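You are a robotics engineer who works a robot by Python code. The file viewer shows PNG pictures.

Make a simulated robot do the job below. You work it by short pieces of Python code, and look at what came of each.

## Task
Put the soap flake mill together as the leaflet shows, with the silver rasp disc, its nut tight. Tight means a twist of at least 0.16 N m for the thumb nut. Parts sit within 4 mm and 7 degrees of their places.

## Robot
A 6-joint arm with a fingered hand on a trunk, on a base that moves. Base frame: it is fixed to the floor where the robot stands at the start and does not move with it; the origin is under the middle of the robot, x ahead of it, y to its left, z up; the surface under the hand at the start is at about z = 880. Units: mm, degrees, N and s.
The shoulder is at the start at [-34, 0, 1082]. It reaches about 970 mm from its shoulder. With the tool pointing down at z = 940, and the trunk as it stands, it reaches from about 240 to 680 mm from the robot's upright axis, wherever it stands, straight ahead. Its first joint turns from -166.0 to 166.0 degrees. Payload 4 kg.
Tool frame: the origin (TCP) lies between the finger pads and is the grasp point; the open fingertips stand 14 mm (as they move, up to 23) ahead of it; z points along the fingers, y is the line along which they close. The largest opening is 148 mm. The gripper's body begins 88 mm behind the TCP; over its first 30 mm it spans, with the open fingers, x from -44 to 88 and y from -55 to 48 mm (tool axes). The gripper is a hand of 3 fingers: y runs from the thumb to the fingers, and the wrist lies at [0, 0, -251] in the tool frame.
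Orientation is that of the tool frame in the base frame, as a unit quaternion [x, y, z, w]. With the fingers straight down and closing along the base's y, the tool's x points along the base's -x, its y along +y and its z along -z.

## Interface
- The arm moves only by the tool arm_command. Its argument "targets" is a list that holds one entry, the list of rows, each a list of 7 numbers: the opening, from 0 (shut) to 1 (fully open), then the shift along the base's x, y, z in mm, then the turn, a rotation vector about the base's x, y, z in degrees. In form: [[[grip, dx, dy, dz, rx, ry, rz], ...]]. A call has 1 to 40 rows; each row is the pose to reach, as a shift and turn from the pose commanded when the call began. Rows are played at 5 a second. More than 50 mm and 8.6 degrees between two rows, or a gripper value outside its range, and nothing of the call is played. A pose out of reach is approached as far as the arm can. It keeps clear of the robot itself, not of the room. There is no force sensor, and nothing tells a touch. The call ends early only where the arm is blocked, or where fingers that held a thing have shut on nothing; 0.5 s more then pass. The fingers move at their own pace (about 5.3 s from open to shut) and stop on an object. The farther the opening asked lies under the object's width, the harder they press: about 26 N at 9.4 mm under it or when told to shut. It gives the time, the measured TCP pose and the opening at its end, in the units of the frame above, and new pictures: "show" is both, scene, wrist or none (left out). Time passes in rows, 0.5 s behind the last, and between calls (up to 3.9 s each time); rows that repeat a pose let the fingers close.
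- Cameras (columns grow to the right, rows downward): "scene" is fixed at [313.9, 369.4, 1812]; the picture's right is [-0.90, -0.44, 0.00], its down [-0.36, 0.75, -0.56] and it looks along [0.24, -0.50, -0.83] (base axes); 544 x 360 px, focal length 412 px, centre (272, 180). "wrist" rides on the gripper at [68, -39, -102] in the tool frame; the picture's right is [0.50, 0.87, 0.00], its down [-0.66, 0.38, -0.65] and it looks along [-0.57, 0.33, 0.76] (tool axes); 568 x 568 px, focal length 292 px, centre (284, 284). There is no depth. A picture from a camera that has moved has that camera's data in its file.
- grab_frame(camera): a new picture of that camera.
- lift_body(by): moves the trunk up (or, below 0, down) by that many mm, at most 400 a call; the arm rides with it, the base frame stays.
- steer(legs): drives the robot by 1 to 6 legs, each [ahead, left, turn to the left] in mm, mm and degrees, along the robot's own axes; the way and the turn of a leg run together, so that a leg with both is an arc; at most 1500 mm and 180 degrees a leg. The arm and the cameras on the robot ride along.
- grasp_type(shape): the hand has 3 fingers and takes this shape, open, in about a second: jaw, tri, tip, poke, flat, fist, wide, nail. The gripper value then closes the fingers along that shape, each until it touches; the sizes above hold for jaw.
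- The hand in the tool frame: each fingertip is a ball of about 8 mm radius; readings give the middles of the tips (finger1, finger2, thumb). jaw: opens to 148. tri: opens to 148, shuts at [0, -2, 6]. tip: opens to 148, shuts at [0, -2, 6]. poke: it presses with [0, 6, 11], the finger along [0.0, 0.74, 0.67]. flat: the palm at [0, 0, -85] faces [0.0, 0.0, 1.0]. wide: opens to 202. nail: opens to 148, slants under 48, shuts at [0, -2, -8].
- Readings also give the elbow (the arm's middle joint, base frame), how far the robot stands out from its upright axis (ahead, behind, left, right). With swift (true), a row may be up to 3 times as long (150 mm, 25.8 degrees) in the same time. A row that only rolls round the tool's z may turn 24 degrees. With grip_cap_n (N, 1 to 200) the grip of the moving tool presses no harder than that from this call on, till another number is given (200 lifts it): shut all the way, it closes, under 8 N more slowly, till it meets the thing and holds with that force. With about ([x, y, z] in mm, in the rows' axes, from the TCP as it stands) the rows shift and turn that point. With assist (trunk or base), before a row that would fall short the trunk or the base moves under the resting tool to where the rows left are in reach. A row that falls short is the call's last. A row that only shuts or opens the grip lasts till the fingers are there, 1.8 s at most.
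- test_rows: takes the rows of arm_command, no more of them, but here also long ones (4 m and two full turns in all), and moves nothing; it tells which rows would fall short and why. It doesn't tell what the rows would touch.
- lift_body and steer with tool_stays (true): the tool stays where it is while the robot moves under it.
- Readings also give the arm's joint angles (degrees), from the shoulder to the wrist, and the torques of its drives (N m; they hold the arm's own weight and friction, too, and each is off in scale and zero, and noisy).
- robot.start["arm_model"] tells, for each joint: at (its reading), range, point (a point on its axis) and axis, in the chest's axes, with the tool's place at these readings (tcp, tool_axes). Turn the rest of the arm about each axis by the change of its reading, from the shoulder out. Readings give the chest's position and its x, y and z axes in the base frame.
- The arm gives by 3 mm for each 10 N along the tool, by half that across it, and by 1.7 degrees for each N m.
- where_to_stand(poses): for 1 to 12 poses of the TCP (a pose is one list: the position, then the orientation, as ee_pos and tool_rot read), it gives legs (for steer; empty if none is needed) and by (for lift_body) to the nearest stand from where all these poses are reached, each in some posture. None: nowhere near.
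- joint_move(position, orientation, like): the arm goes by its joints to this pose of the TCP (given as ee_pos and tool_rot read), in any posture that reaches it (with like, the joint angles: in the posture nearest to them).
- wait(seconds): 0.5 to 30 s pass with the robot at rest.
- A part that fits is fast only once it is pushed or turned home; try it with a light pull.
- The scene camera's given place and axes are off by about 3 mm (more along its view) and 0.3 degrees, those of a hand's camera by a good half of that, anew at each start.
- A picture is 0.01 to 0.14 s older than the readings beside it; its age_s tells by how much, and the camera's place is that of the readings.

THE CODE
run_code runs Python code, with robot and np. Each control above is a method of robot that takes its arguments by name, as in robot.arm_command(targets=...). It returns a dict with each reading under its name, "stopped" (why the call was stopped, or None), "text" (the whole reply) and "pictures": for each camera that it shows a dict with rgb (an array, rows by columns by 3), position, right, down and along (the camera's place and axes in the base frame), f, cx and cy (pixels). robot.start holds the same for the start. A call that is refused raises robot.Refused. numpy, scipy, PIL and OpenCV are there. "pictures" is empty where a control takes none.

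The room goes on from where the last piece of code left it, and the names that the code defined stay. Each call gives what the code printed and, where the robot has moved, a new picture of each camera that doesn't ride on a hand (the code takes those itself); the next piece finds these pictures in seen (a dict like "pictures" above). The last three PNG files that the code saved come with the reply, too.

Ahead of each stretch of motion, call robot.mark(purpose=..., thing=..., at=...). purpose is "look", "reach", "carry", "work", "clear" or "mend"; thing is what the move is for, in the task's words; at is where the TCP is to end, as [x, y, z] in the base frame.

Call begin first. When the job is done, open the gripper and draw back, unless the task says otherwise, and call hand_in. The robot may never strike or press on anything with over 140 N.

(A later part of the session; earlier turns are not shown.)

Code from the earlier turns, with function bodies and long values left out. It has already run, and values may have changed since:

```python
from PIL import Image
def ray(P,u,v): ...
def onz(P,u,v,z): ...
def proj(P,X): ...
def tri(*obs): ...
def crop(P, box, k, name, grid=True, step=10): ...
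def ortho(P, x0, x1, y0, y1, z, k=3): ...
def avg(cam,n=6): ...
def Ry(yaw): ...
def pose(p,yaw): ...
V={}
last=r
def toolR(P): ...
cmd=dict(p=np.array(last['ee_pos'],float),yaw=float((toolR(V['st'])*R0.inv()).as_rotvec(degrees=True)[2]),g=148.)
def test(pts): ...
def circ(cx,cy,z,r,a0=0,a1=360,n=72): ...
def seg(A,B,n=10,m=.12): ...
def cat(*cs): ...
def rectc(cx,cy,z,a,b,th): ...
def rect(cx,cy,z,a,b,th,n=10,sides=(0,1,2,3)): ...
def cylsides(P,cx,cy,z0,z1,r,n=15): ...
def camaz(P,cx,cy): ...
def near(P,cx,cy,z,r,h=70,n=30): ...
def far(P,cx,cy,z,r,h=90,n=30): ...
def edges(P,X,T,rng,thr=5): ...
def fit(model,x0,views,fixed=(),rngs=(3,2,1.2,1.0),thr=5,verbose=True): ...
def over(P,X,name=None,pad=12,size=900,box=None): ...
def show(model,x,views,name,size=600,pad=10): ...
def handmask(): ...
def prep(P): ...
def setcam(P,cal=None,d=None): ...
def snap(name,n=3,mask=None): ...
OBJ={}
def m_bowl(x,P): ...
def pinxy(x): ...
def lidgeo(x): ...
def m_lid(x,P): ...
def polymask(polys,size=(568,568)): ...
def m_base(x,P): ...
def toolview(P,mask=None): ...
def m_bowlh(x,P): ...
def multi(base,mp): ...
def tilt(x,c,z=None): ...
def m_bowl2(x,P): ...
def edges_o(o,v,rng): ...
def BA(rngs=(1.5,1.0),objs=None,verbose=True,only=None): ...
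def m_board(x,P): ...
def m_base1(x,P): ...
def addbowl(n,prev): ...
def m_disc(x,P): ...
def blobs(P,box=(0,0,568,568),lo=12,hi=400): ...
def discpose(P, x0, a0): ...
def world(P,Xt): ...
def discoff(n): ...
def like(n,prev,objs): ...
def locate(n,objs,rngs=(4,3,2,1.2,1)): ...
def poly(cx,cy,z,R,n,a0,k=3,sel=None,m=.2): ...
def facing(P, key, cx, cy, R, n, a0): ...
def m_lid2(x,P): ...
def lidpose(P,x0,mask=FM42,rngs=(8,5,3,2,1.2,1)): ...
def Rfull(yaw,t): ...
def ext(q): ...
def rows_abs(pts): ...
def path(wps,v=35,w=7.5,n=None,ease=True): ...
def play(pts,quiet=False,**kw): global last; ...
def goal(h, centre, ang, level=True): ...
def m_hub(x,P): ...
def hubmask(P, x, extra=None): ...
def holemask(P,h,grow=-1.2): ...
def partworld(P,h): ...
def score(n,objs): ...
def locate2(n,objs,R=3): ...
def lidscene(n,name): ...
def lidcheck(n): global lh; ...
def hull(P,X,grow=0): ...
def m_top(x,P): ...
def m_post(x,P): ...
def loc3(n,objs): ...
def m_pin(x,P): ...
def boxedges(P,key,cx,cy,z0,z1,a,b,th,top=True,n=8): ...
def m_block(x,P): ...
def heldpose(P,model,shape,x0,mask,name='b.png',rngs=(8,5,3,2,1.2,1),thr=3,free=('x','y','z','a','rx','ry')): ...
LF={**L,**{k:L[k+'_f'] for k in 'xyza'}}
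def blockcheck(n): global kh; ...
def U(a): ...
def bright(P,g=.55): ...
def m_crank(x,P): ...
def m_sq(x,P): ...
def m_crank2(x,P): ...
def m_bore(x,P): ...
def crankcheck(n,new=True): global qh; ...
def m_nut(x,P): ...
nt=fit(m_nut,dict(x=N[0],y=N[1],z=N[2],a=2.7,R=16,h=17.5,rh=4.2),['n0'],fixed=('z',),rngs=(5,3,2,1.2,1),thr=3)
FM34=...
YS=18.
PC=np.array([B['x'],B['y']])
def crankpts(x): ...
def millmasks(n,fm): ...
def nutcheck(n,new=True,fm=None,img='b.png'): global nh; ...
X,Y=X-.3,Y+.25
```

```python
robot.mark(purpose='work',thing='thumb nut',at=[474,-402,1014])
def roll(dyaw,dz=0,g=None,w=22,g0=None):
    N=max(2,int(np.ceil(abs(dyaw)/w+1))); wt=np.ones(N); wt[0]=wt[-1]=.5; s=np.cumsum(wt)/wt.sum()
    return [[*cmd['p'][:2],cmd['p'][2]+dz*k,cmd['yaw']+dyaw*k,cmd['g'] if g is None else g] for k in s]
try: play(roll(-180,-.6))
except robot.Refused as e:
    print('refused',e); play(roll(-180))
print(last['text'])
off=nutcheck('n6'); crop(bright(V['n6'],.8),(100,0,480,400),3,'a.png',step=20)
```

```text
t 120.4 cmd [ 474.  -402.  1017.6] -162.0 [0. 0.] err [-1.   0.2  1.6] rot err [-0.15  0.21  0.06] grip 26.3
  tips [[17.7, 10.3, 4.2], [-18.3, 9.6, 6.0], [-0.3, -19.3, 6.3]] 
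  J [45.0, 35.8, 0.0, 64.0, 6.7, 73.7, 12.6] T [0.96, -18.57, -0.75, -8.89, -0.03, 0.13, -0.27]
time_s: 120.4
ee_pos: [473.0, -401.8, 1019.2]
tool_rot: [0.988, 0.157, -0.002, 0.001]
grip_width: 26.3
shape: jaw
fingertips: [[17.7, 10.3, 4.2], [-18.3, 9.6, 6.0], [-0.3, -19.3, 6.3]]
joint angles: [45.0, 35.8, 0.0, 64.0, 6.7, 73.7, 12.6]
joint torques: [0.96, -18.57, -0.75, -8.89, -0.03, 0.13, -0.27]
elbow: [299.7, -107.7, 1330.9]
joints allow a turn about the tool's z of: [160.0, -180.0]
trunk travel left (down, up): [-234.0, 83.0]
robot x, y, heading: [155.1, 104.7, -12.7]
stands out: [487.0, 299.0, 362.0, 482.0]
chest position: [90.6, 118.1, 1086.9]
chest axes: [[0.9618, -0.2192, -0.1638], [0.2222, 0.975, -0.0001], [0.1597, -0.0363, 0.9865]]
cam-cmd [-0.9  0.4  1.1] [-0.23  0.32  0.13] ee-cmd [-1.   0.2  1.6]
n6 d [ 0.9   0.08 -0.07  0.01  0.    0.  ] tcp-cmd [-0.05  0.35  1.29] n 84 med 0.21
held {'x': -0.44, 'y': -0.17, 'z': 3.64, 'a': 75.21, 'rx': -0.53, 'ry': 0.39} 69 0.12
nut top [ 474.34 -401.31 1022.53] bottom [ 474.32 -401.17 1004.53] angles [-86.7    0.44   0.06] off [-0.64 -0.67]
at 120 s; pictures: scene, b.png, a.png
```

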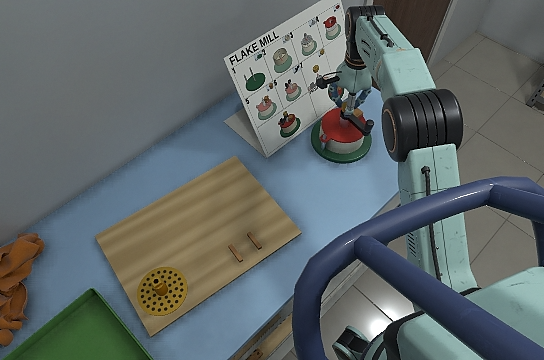

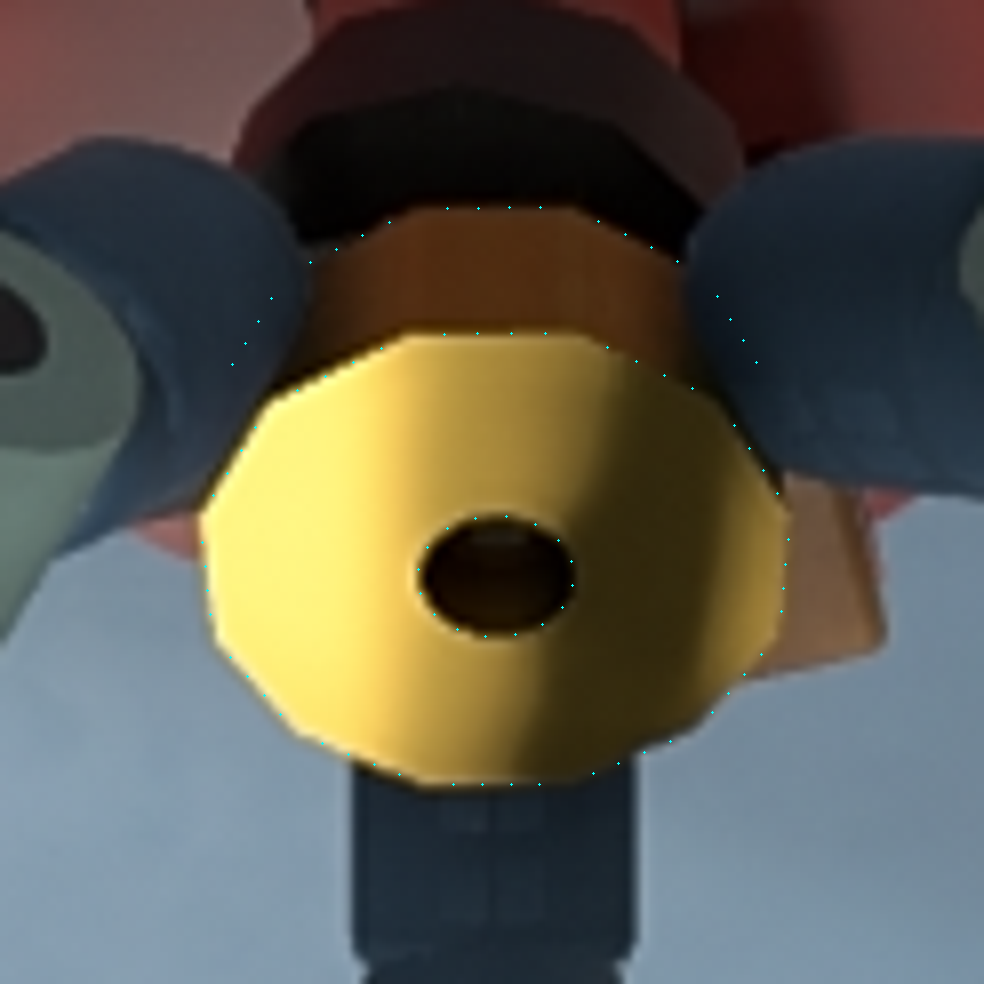

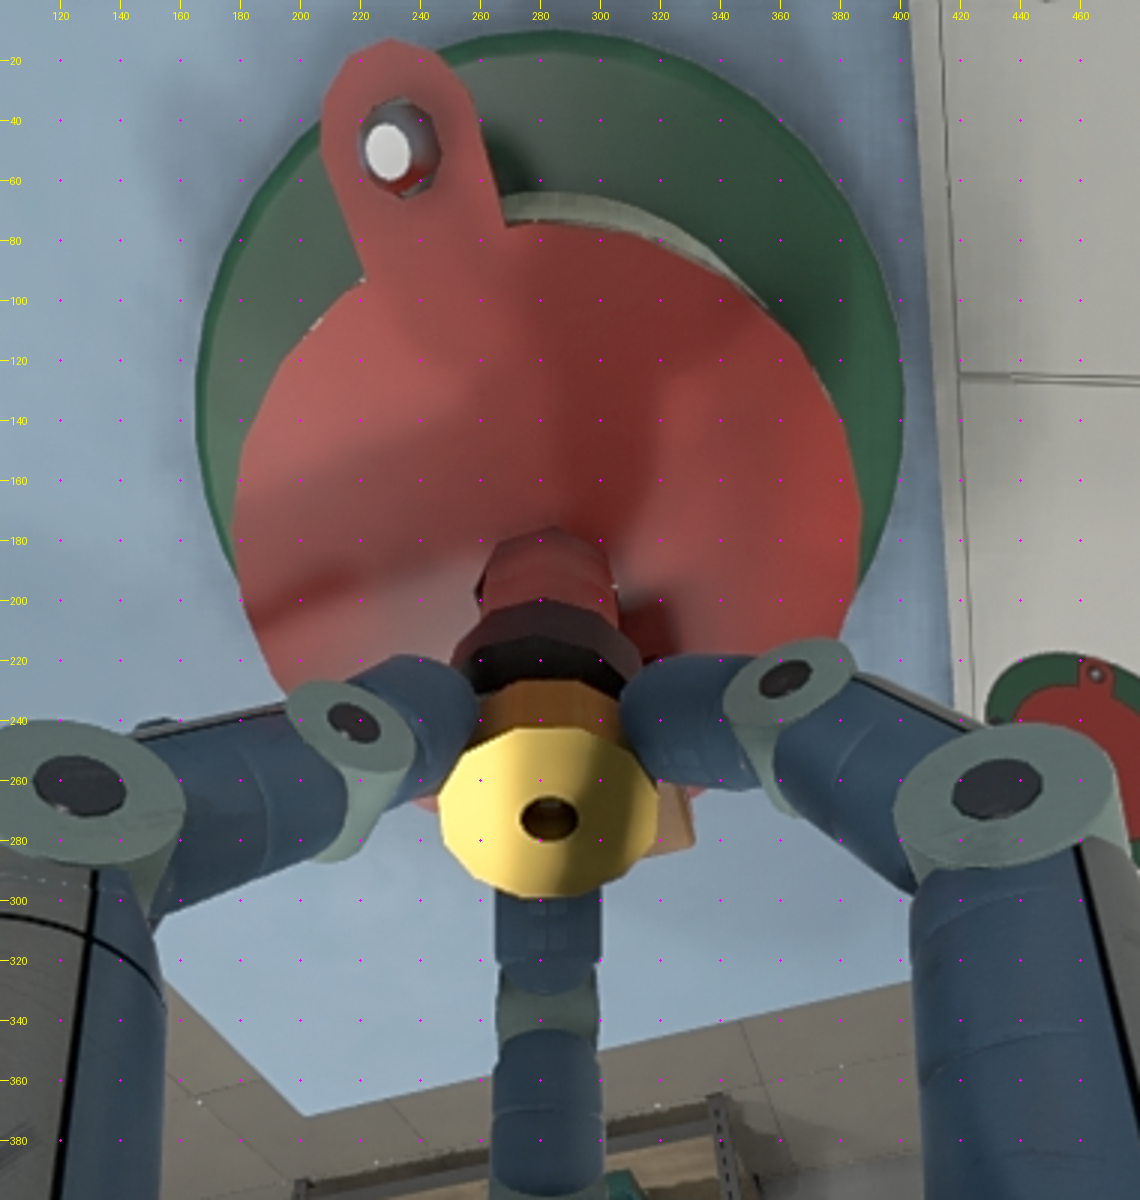

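```python
play(roll(-150,-.2))
def nutz(n,new=False,fm=FM34,z0=None):
    P=snap(n) if new else V[n]; millmasks(n,fm); locate2(n,['base']); P['mask']=fm
    z0=z0 or P['tcp'][2]+3; best=None
    for a in np.arange(0,30,5.)+P['cmd'][1]+60:
        P.get('_face',{}).pop('n12',None); x={**nt,'x':PC[0],'y':PC[1],'z':z0,'a':a,'l':0}
        lat=U(P['cmd'][1]+120)
        m=lambda x,P: m_nut({**x,'x':x['x']+x['l']*lat[0],'y':x['y']+x['l']*lat[1]},P)
        x=fit(m,x,[n],fixed=('x','y','h'),rngs=(4,2,1.2,1),thr=3,verbose=False)
        e,nn,ok=edges(P,*m(x,P),1.5,3); r=np.abs(((proj(P,m(x,P)[0])-e)*nn).sum(1)[ok]); sc=np.minimum(r,.6).mean()
        if best is None or sc<best[0]: best=(sc,x)
    P.pop('mask'); x=best[1]; print(n,'nut top z',round(x['z'],2),'angle in hand',round((x['a']-P['cmd'][1])%30,1),'lat',round(x['l'],2),'R',round(x['R'],2),'res',round(best[0],2)); return x
for n in ('n5','n6'): nutz(n)
nutz('n7',True)
def holes(ns,name):
    o=Image.new('RGB',(400*min(3,len(ns)),400*((len(ns)+2)//3)))
    for i,n in enumerate(ns): o.paste(crop(bright(V[n],.5),(270,259,295,284),16,None,step=5),(400*(i%3),400*(i//3)))
    o.save(name)
holes(['n5','n6','n7'],'b.png'); crop(bright(V['n7'],.8),(100,0,480,400),3,'a.png',step=20)
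```

```text
t 122.3 cmd [ 474.  -402.  1017.4] -312.0 [0. 0.] err [-0.7 -0.2  1.4] rot err [-0.16 -0.2   0.05] grip 26.3
  tips [[17.7, 10.3, 4.2], [-18.3, 9.6, 6.0], [-0.3, -19.3, 6.3]] 
  J [45.1, 35.6, 0.0, 64.4, 7.1, 73.2, 162.3] T [1.24, -19.57, -0.92, -8.83, -0.07, 0.15, -0.28]
n5 d [ 0.01 -0.32  0.12 -0.    0.    0.  ] tcp-cmd [-0.24  0.25  1.74] n 58 med 0.12
n5 nut top z 1022.72 angle in hand 15.3 lat 0.12 R 15.99 res 0.14
n6 d [ 0.83  0.12  0.06  0.   -0.01  0.  ] tcp-cmd [-0.11  0.4   1.42] n 49 med 0.13
n6 nut top z 1021.6 angle in hand 15.6 lat 0.05 R 16.19 res 0.15
cam-cmd [-0.5  1.9  1.6] [-0.04 -0.15  0.01] ee-cmd [-0.7 -0.2  1.4]
n7 d [ 0.41 -0.56  0.05 -0.   -0.    0.  ] tcp-cmd [-0.2   0.27  1.54] n 59 med 0.13
n7 nut top z 1021.79 angle in hand 15.2 lat -0.06 R 16.02 res 0.17
at 122 s; pictures: scene, b.png, a.png
```

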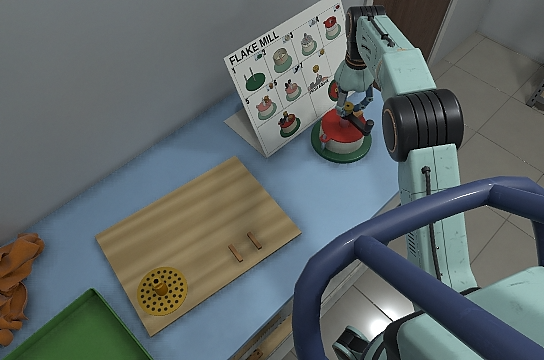

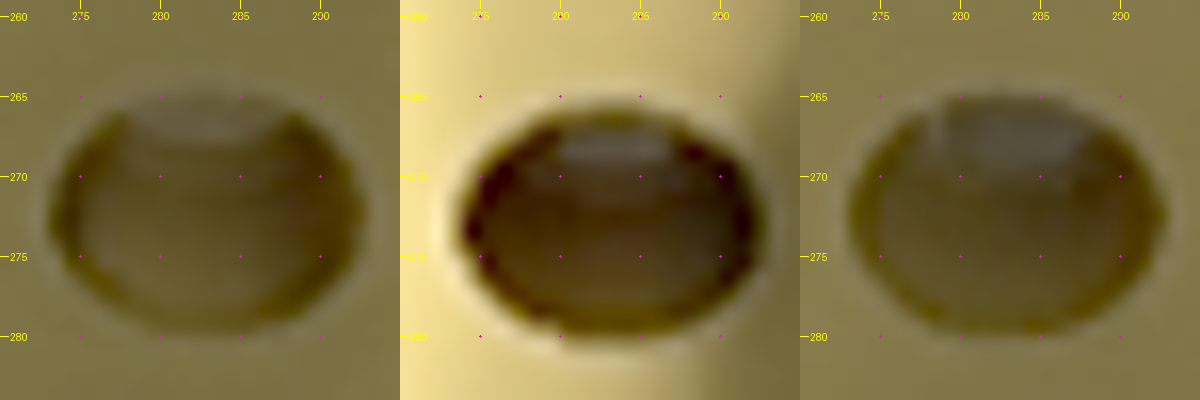

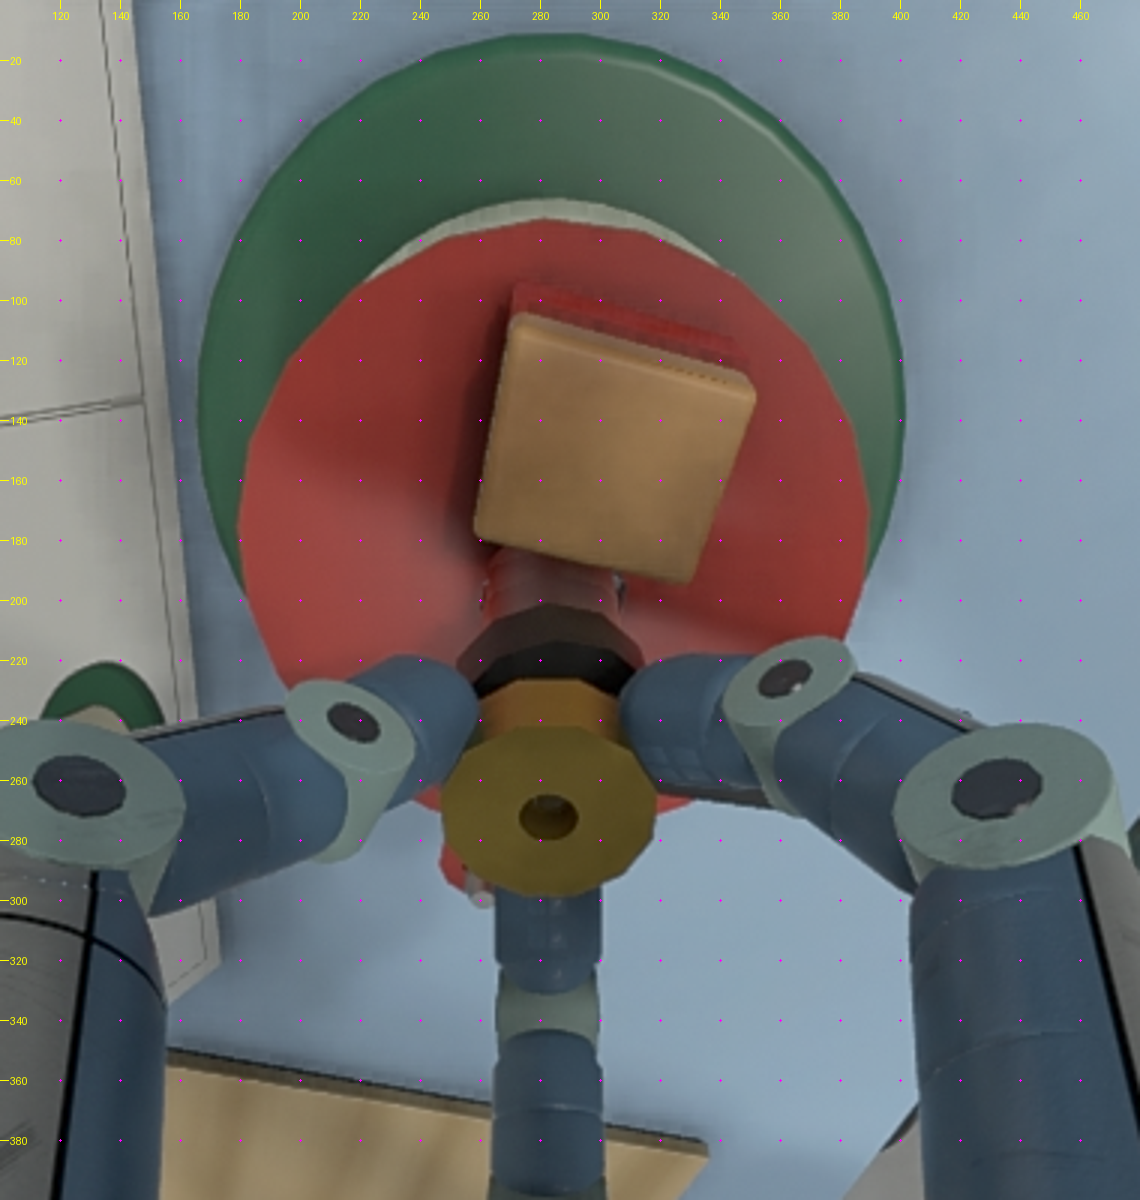

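```python
def regrip(ztop,cap=10,back=330):
    X,Y=cmd['p'][:2]; z=ztop-2.2; y_=cmd['yaw']
    N=int(np.ceil(back/23.5))+1; wt=np.ones(N); wt[0]=wt[-1]=.5; s=np.cumsum(wt)/wt.sum()
    rows=[[X,Y,z-.8,y_,34],[X,Y,z-.3,y_,42],[X,Y,z,y_,42],[X,Y,z,y_,42]]+[[X,Y,z,y_+back*k,42] for k in s]+[[X,Y,z-.3,y_+back,38],[X,Y,z-.3,y_+back,18],[X,Y,z-.9,y_+back,18]]
    return play(rows,grip_cap_n=cap)
regrip(1021.8)
nutz('n8',True); crop(bright(V['n8'],.8),(200,170,370,340),5,'a.png',step=20)
```

```text
t 128.7 cmd [ 474.  -402.  1018.7] 18.0 [0. 0.] err [-1.3 -0.2  0.8] rot err [-0.21 -0.15 -0.05] grip 29.8
  tips [[17.7, 10.3, 4.2], [-18.8, 10.7, 4.8], [0.1, -19.6, 4.8]] 
  J [45.2, 35.5, 0.0, 64.4, 7.1, 73.2, -167.7] T [1.77, -20.5, -0.73, -9.89, -0.17, -0.03, -0.24]
cam-cmd [-0.6  1.   2.3] [-0.12 -0.32  0.06] ee-cmd [-1.3 -0.2  0.8]
n8 d [ 0.17  0.03 -0.52  0.   -0.    0.  ] tcp-cmd [-0.76  0.4   1.02] n 58 med 0.13
n8 nut top z 1021.98 angle in hand 15.6 lat 0.12 R 16.01 res 0.17
at 129 s; pictures: scene, a.png
```

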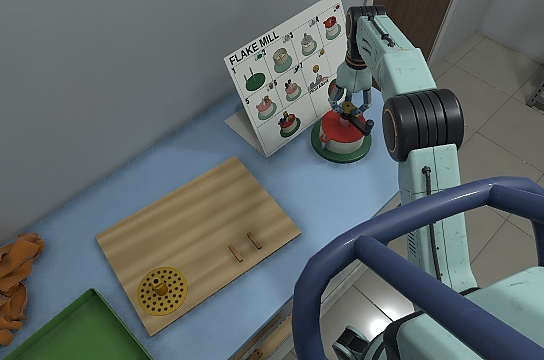

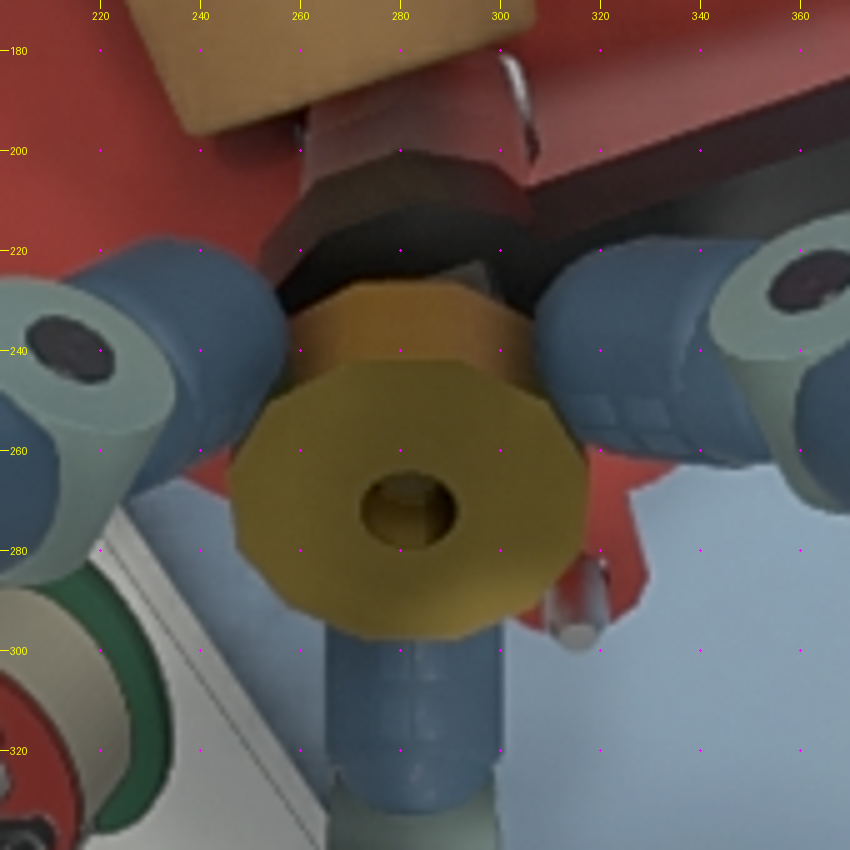

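```python
play(roll(-330,-1.4,w=23.5))
x=nutz('n9',True); holes(['n5','n8','n9'],'b.png'); crop(bright(V['n9'],.8),(100,0,480,400),3,'a.png',step=20)
```

```text
t 132.3 cmd [ 474.  -402.  1017.3] -312.0 [0. 0.] err [-0.7 -1.2  0.1] rot err [-0.1  -0.05  0.01] grip 29.8
  tips [[17.8, 11.1, 5.6], [-18.8, 10.7, 4.8], [0.1, -19.6, 4.8]] 
  J [45.1, 35.8, 0.0, 64.2, 6.9, 73.3, 162.4] T [1.47, -20.86, -0.69, -9.7, -0.04, -0.03, -0.19]
cam-cmd [-1.8  0.7  0.1] [-0.01 -0.05 -0.04] ee-cmd [-0.7 -1.2  0.1]
n9 d [ 0.29  0.2   0.35  0.   -0.    0.  ] tcp-cmd [-0.98 -0.04  0.45] n 60 med 0.13
n9 nut top z 1019.88 angle in hand 17.0 lat 0.28 R 16.07 res 0.17
at 132 s; pictures: scene, b.png, a.png
```

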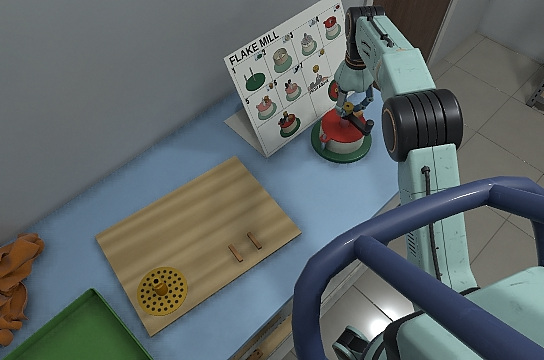

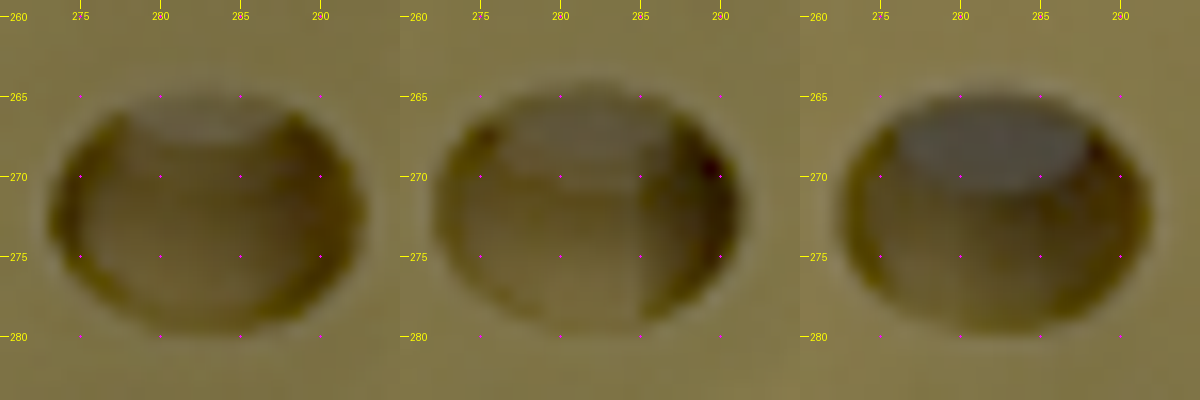

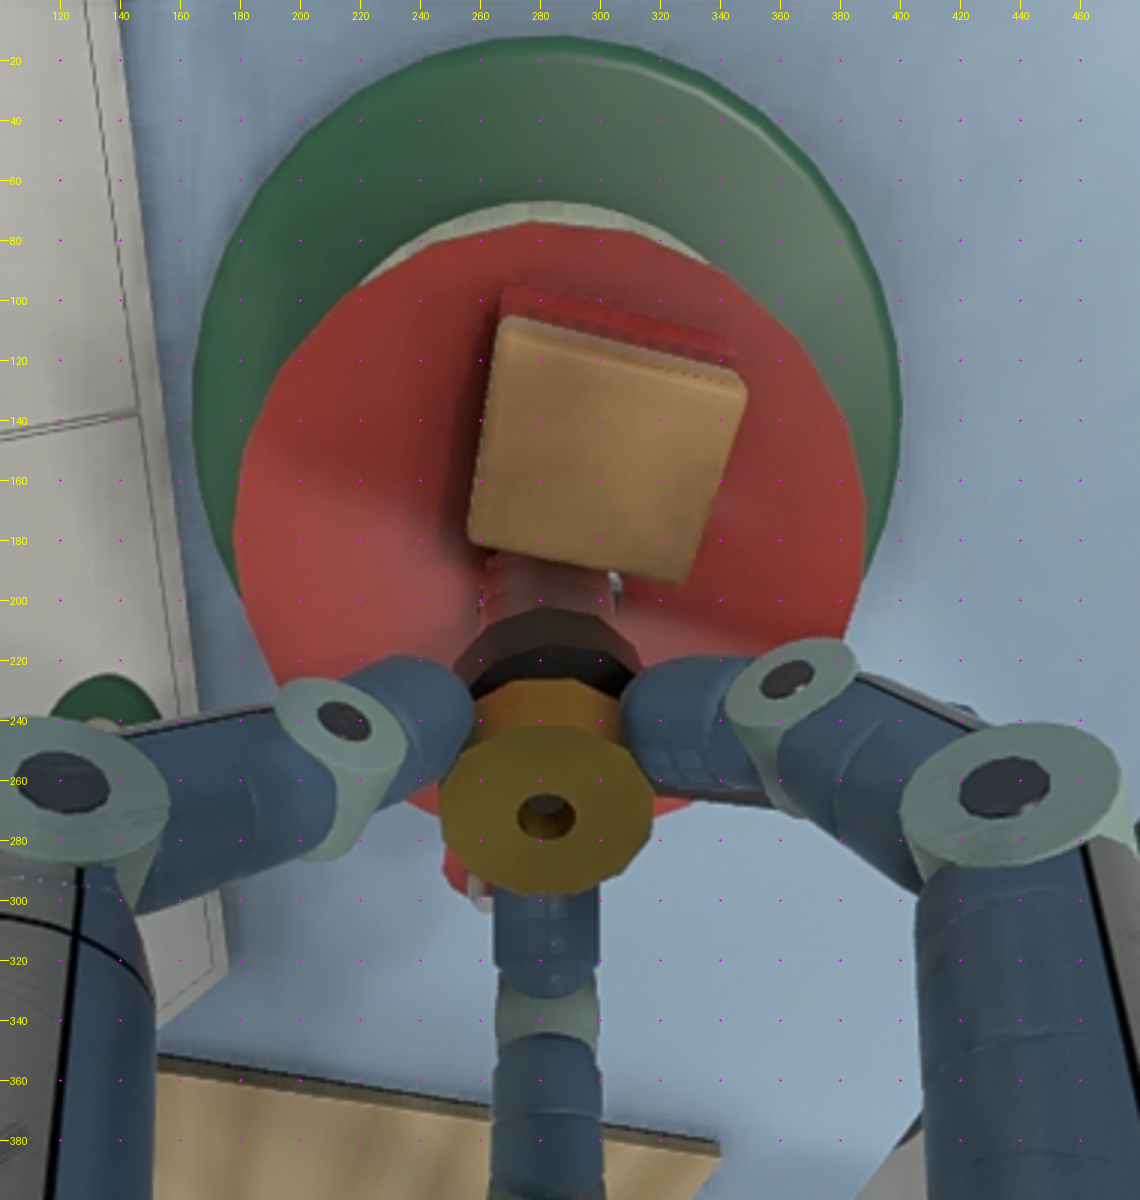

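```python
regrip(1020.3,cap=8)
nutz('n10',True)
play(roll(-165,-.75,w=23.5),grip_cap_n=5)
x=nutz('n11',True); holes(['n9','n10','n11'],'b.png'); crop(bright(V['n11'],.8),(100,0,480,400),3,'a.png',step=20)
```

```text
t 138.6 cmd [ 474.  -402.  1017.2] 18.0 [0. 0.] err [-0.6 -1.   0.3] rot err [-0.21 -0.15  0.06] grip 32.3
  tips [[17.6, 10.2, 4.5], [-18.8, 10.7, 4.8], [0.1, -19.6, 4.8]] 
  J [45.1, 35.6, 0.0, 64.6, 6.9, 73.0, -167.7] T [1.27, -21.33, -0.82, -10.59, -0.07, -0.08, -0.26]
cam-cmd [0.1 1.  0.7] [-0.22 -0.19  0.1 ] ee-cmd [-0.6 -1.   0.3]
n10 d [-0.33  0.27  0.13  0.    0.    0.  ] tcp-cmd [-0.59  0.27  0.6 ] n 58 med 0.12
n10 nut top z 1019.95 angle in hand 16.0 lat 0.05 R 16.09 res 0.18
t 140.8 cmd [ 474.  -402.  1016.4] -147.0 [0. 0.] err [-0.6  0.3  1.1] rot err [-0.21  0.3  -0.12] grip 30.9
  tips [[19.1, 10.7, 4.5], [-18.8, 10.7, 4.8], [0.1, -19.6, 4.8]] 
  J [45.0, 35.8, 0.0, 64.2, 6.7, 73.4, -2.3] T [1.25, -18.58, -0.82, -8.86, -0.05, 0.14, -0.24]
cam-cmd [-0.   1.1  1.1] [-0.27  0.28 -0.12] ee-cmd [-0.6  0.3  1.1]
n11 d [ 0.33 -0.12 -0.09 -0.   -0.    0.  ] tcp-cmd [0.02 0.57 0.96] n 50 med 0.12
n11 nut top z 1019.43 angle in hand 17.4 lat 0.01 R 16.17 res 0.17
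at 141 s; pictures: scene, b.png, a.png
```

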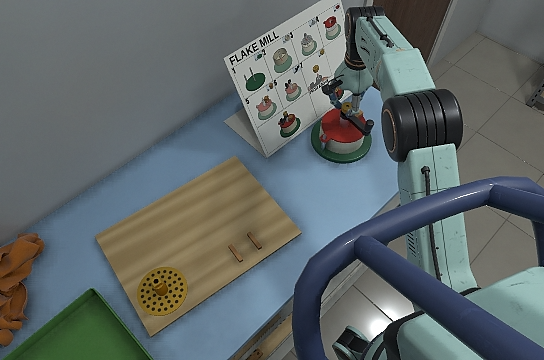

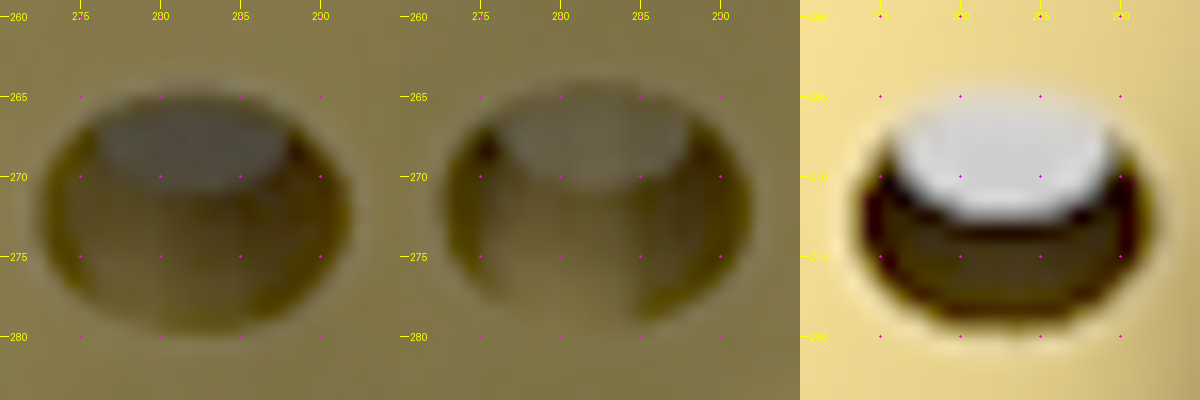

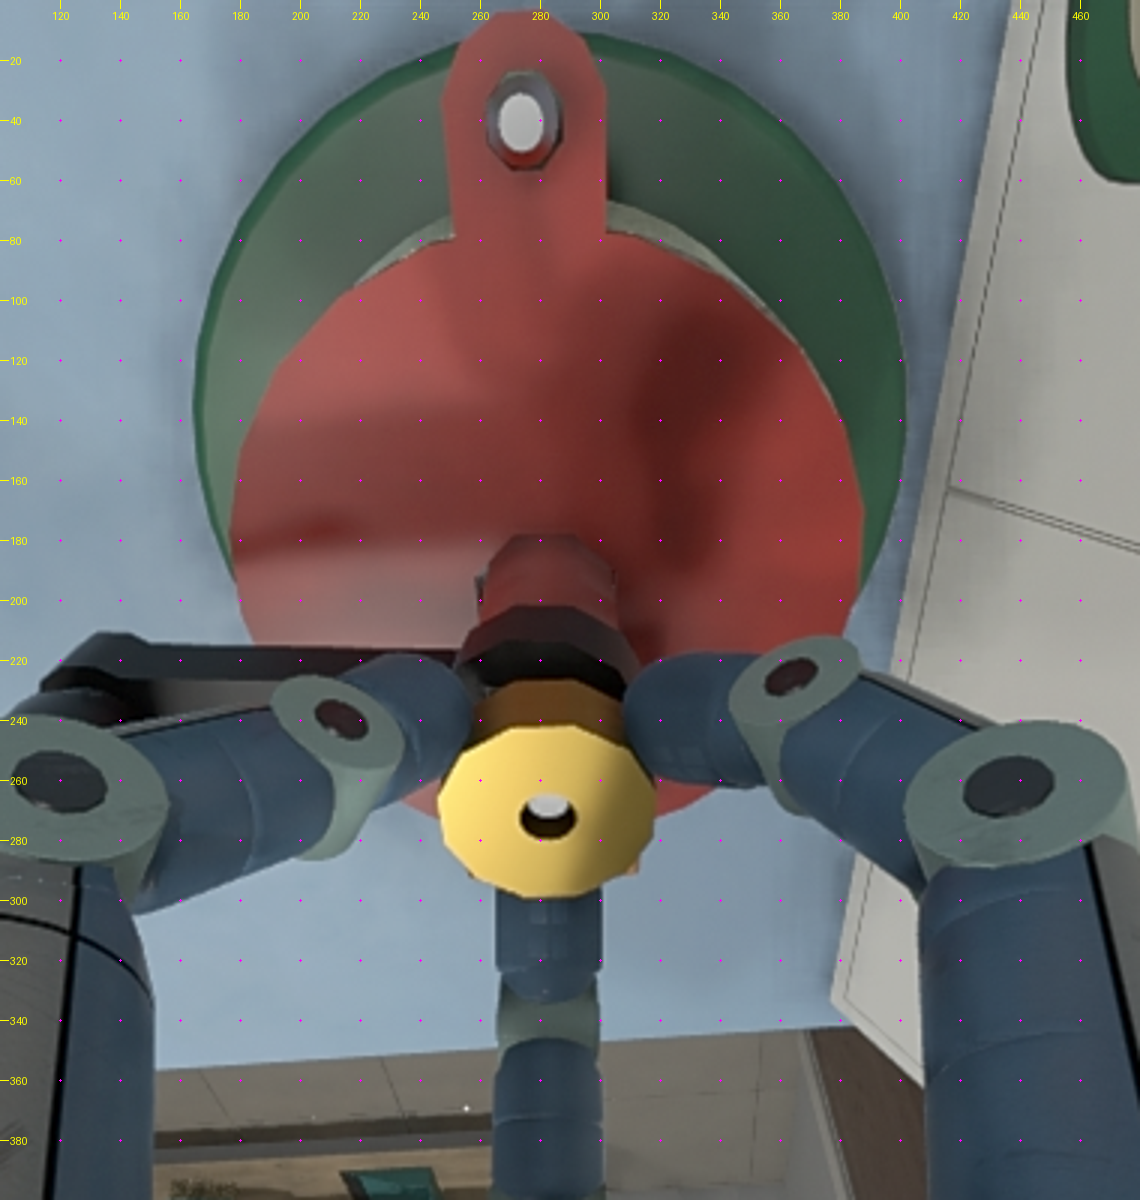

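```python
play(roll(-165,-.45,w=23.5))
x=nutz('n12',True); holes(['n7','n9','n12'],'b.png'); crop(bright(V['n12'],.8),(100,0,480,400),3,'a.png',step=20)
```

```text
t 142.9 cmd [ 474. -402. 1016.] -312.0 [0. 0.] err [-0.8  0.1  1.2] rot err [-0.06 -0.15 -0.25] grip 30.8
  tips [[19.0, 10.3, 5.3], [-18.0, 11.2, 5.7], [0.4, -21.6, 4.5]] 
  J [45.1, 35.7, 0.0, 64.6, 7.1, 73.0, 162.5] T [1.11, -19.19, -0.79, -7.86, -0.12, 0.34, -0.28]
cam-cmd [-1.2  0.7  2.2] [ 0.04 -0.23 -0.18] ee-cmd [-0.8  0.1  1.2]
n12 d [ 0.26  0.13 -0.36  0.   -0.    0.  ] tcp-cmd [-0.75  0.51  1.35] n 59 med 0.13
n12 nut top z 1019.55 angle in hand 18.7 lat 0.05 R 16.04 res 0.15
at 143 s; pictures: scene, b.png, a.png
```

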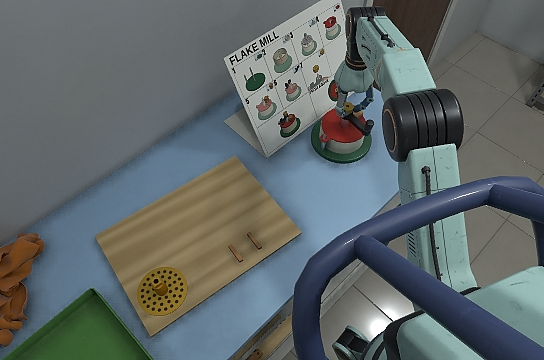

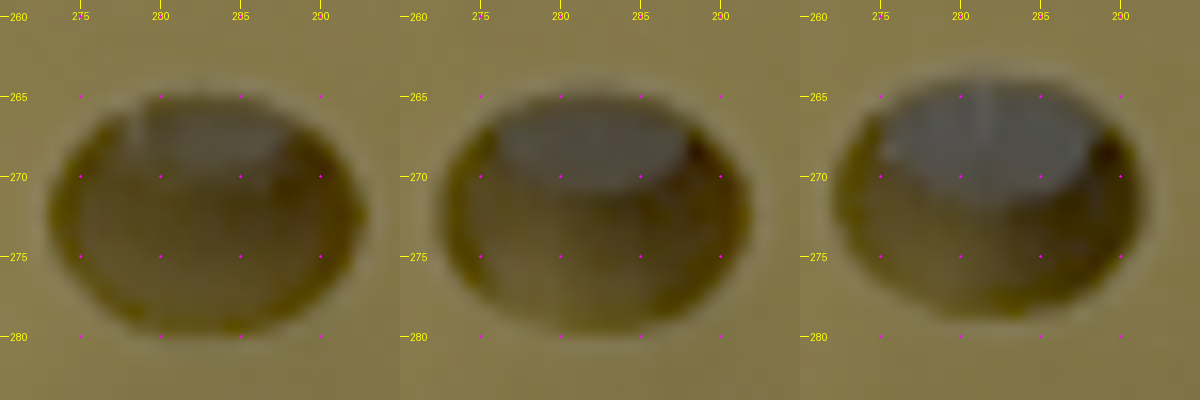

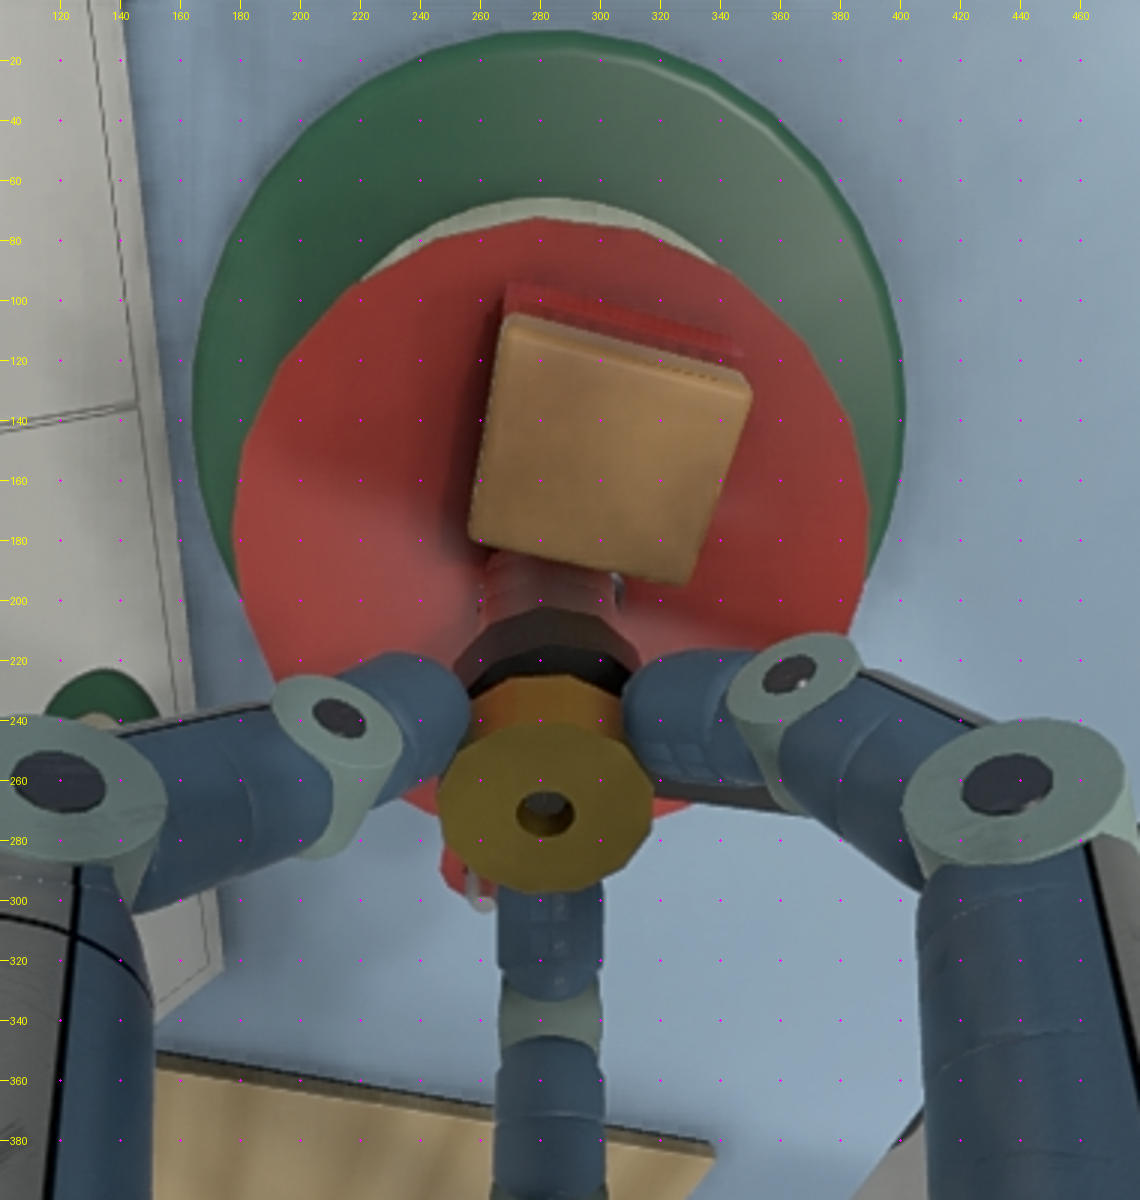

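```python
regrip(1019.1,cap=8,back=332)
nutz('n13',True)
play(roll(-165,-.7,w=23.5),grip_cap_n=5)
x=nutz('n14',True)
def baseang(n):
    P=V[n]; P['mask']=OBJ['lid']['masks'][n]; P.get('_face',{}).pop('lo',None)
    x=fit(m_lid2,LF,[n],fixed=[k for k in LF if k not in ('x','y','a')],rngs=(6,3,2,1),verbose=False); P.pop('mask'); print('lid',round(x['x'],2),round(x['y'],2),round(x['a'],2))
baseang('n11');baseang('n14')
holes(['n11','n13','n14'],'b.png'); crop(bright(V['n14'],.8),(100,0,480,400),3,'a.png',step=20)
```

```text
t 149.4 cmd [ 474. -402. 1016.] 20.0 [0. 0.] err [ 0.3 -0.3  0.8] rot err [-0.02  0.11  0.04] grip 29.1
  tips [[18.6, 11.0, 5.5], [-17.8, 10.1, 4.4], [-0.3, -21.2, 5.2]] 
  J [45.0, 35.8, 0.0, 64.4, 6.8, 73.2, -169.5] T [1.55, -21.27, -0.61, -9.96, -0.04, -0.06, -0.34]
cam-cmd [1.  0.9 0.6] [ 0.06  0.   -0.04] ee-cmd [ 0.3 -0.3  0.8]
n13 d [-0.77  0.36 -0.16  0.    0.   -0.  ] tcp-cmd [-0.12  0.64  0.52] n 59 med 0.12
n13 nut top z 1019.18 angle in hand 16.0 lat -0.05 R 16.05 res 0.15
t 151.7 cmd [ 474.  -402.  1015.3] -145.0 [0. 0.] err [-0.4  0.3  0.2] rot err [-0.07  0.22 -0.2 ] grip 30.0
  tips [[19.7, 10.0, 4.8], [-18.0, 10.8, 4.8], [-0.8, -22.1, 4.5]] 
  J [45.0, 36.0, 0.0, 64.1, 6.7, 73.4, -4.2] T [1.54, -20.96, -1.06, -9.77, 0.05, 0.04, -0.24]
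cam-cmd [-0.3 -0.7  1.4] [-0.13  0.26 -0.18] ee-cmd [-0.4  0.3  0.2]
n14 d [ 0.19 -0.03 -0.17  0.   -0.   -0.  ] tcp-cmd [-0.15 -0.26  0.64] n 51 med 0.12
n14 nut top z 1018.4 angle in hand 17.6 lat -0.03 R 16.13 res 0.14
lid 473.49 -401.51 -114.22
lid 473.31 -401.59 -113.37
at 152 s; pictures: scene, b.png, a.png
```

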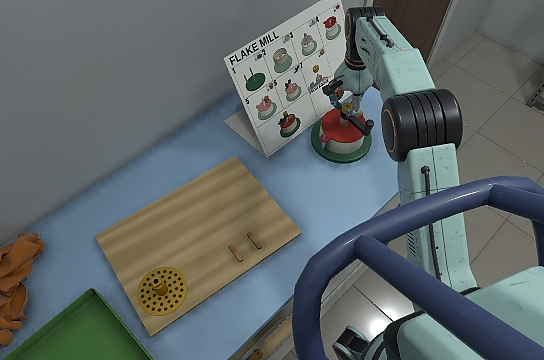

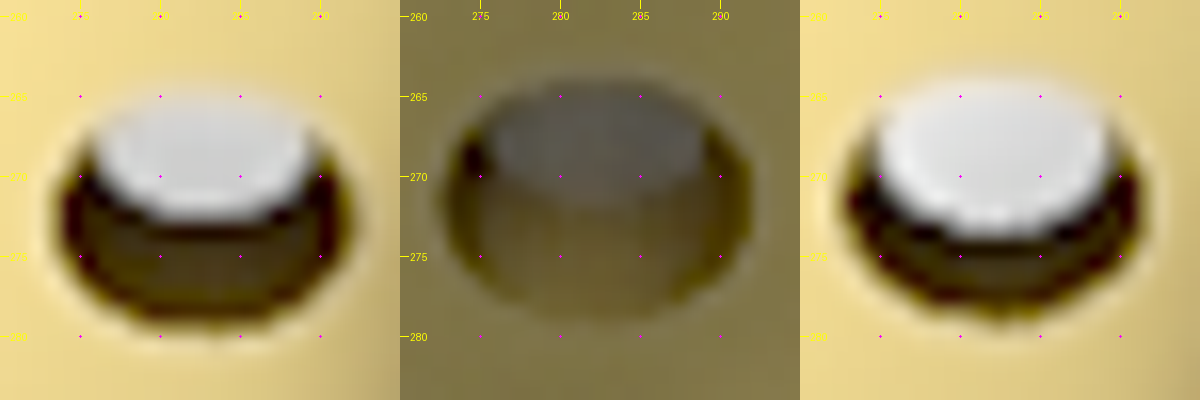

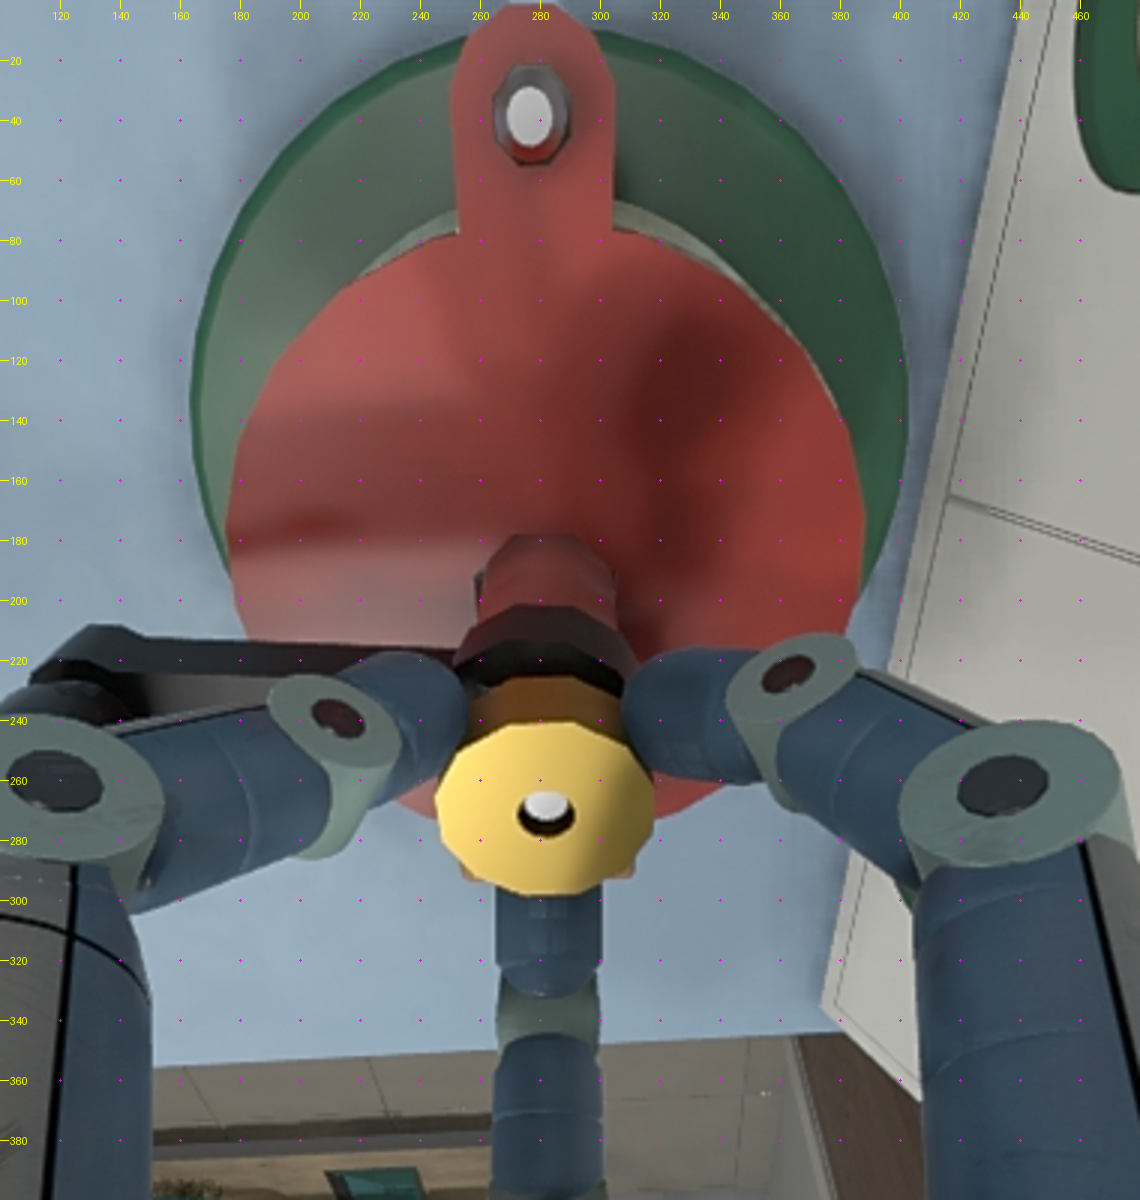

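```python
play(roll(-168,-.55,w=23.5))
x=nutz('n15',True); baseang('n12'); baseang('n15')
holes(['n9','n12','n15'],'b.png'); crop(bright(V['n15'],.8),(100,0,480,400),3,'a.png',step=20)
```

```text
t 153.8 cmd [ 474.  -402.  1014.8] -313.0 [0. 0.] err [-1.7 -0.3  0.1] rot err [ 0.06  0.15 -0.08] grip 29.2
  tips [[18.0, 11.2, 5.5], [-19.1, 9.4, 4.9], [-0.8, -22.1, 4.5]] 
  J [45.1, 36.0, 0.0, 64.4, 7.0, 73.0, 163.6] T [1.54, -19.4, -1.0, -10.61, -0.17, -0.43, -0.29]
cam-cmd [ 0.1  0.9 -0. ] [ 0.02 -0.01 -0.31] ee-cmd [-1.7 -0.3  0.1]
n15 d [ 0.36 -0.13  0.22 -0.   -0.   -0.  ] tcp-cmd [-0.45  0.17  0.29] n 59 med 0.13
n15 nut top z 1017.82 angle in hand 16.2 lat -0.34 R 16.03 res 0.12
lid 473.16 -401.66 -115.11
lid 473.26 -401.73 -114.89
at 154 s; pictures: scene, b.png, a.png
```

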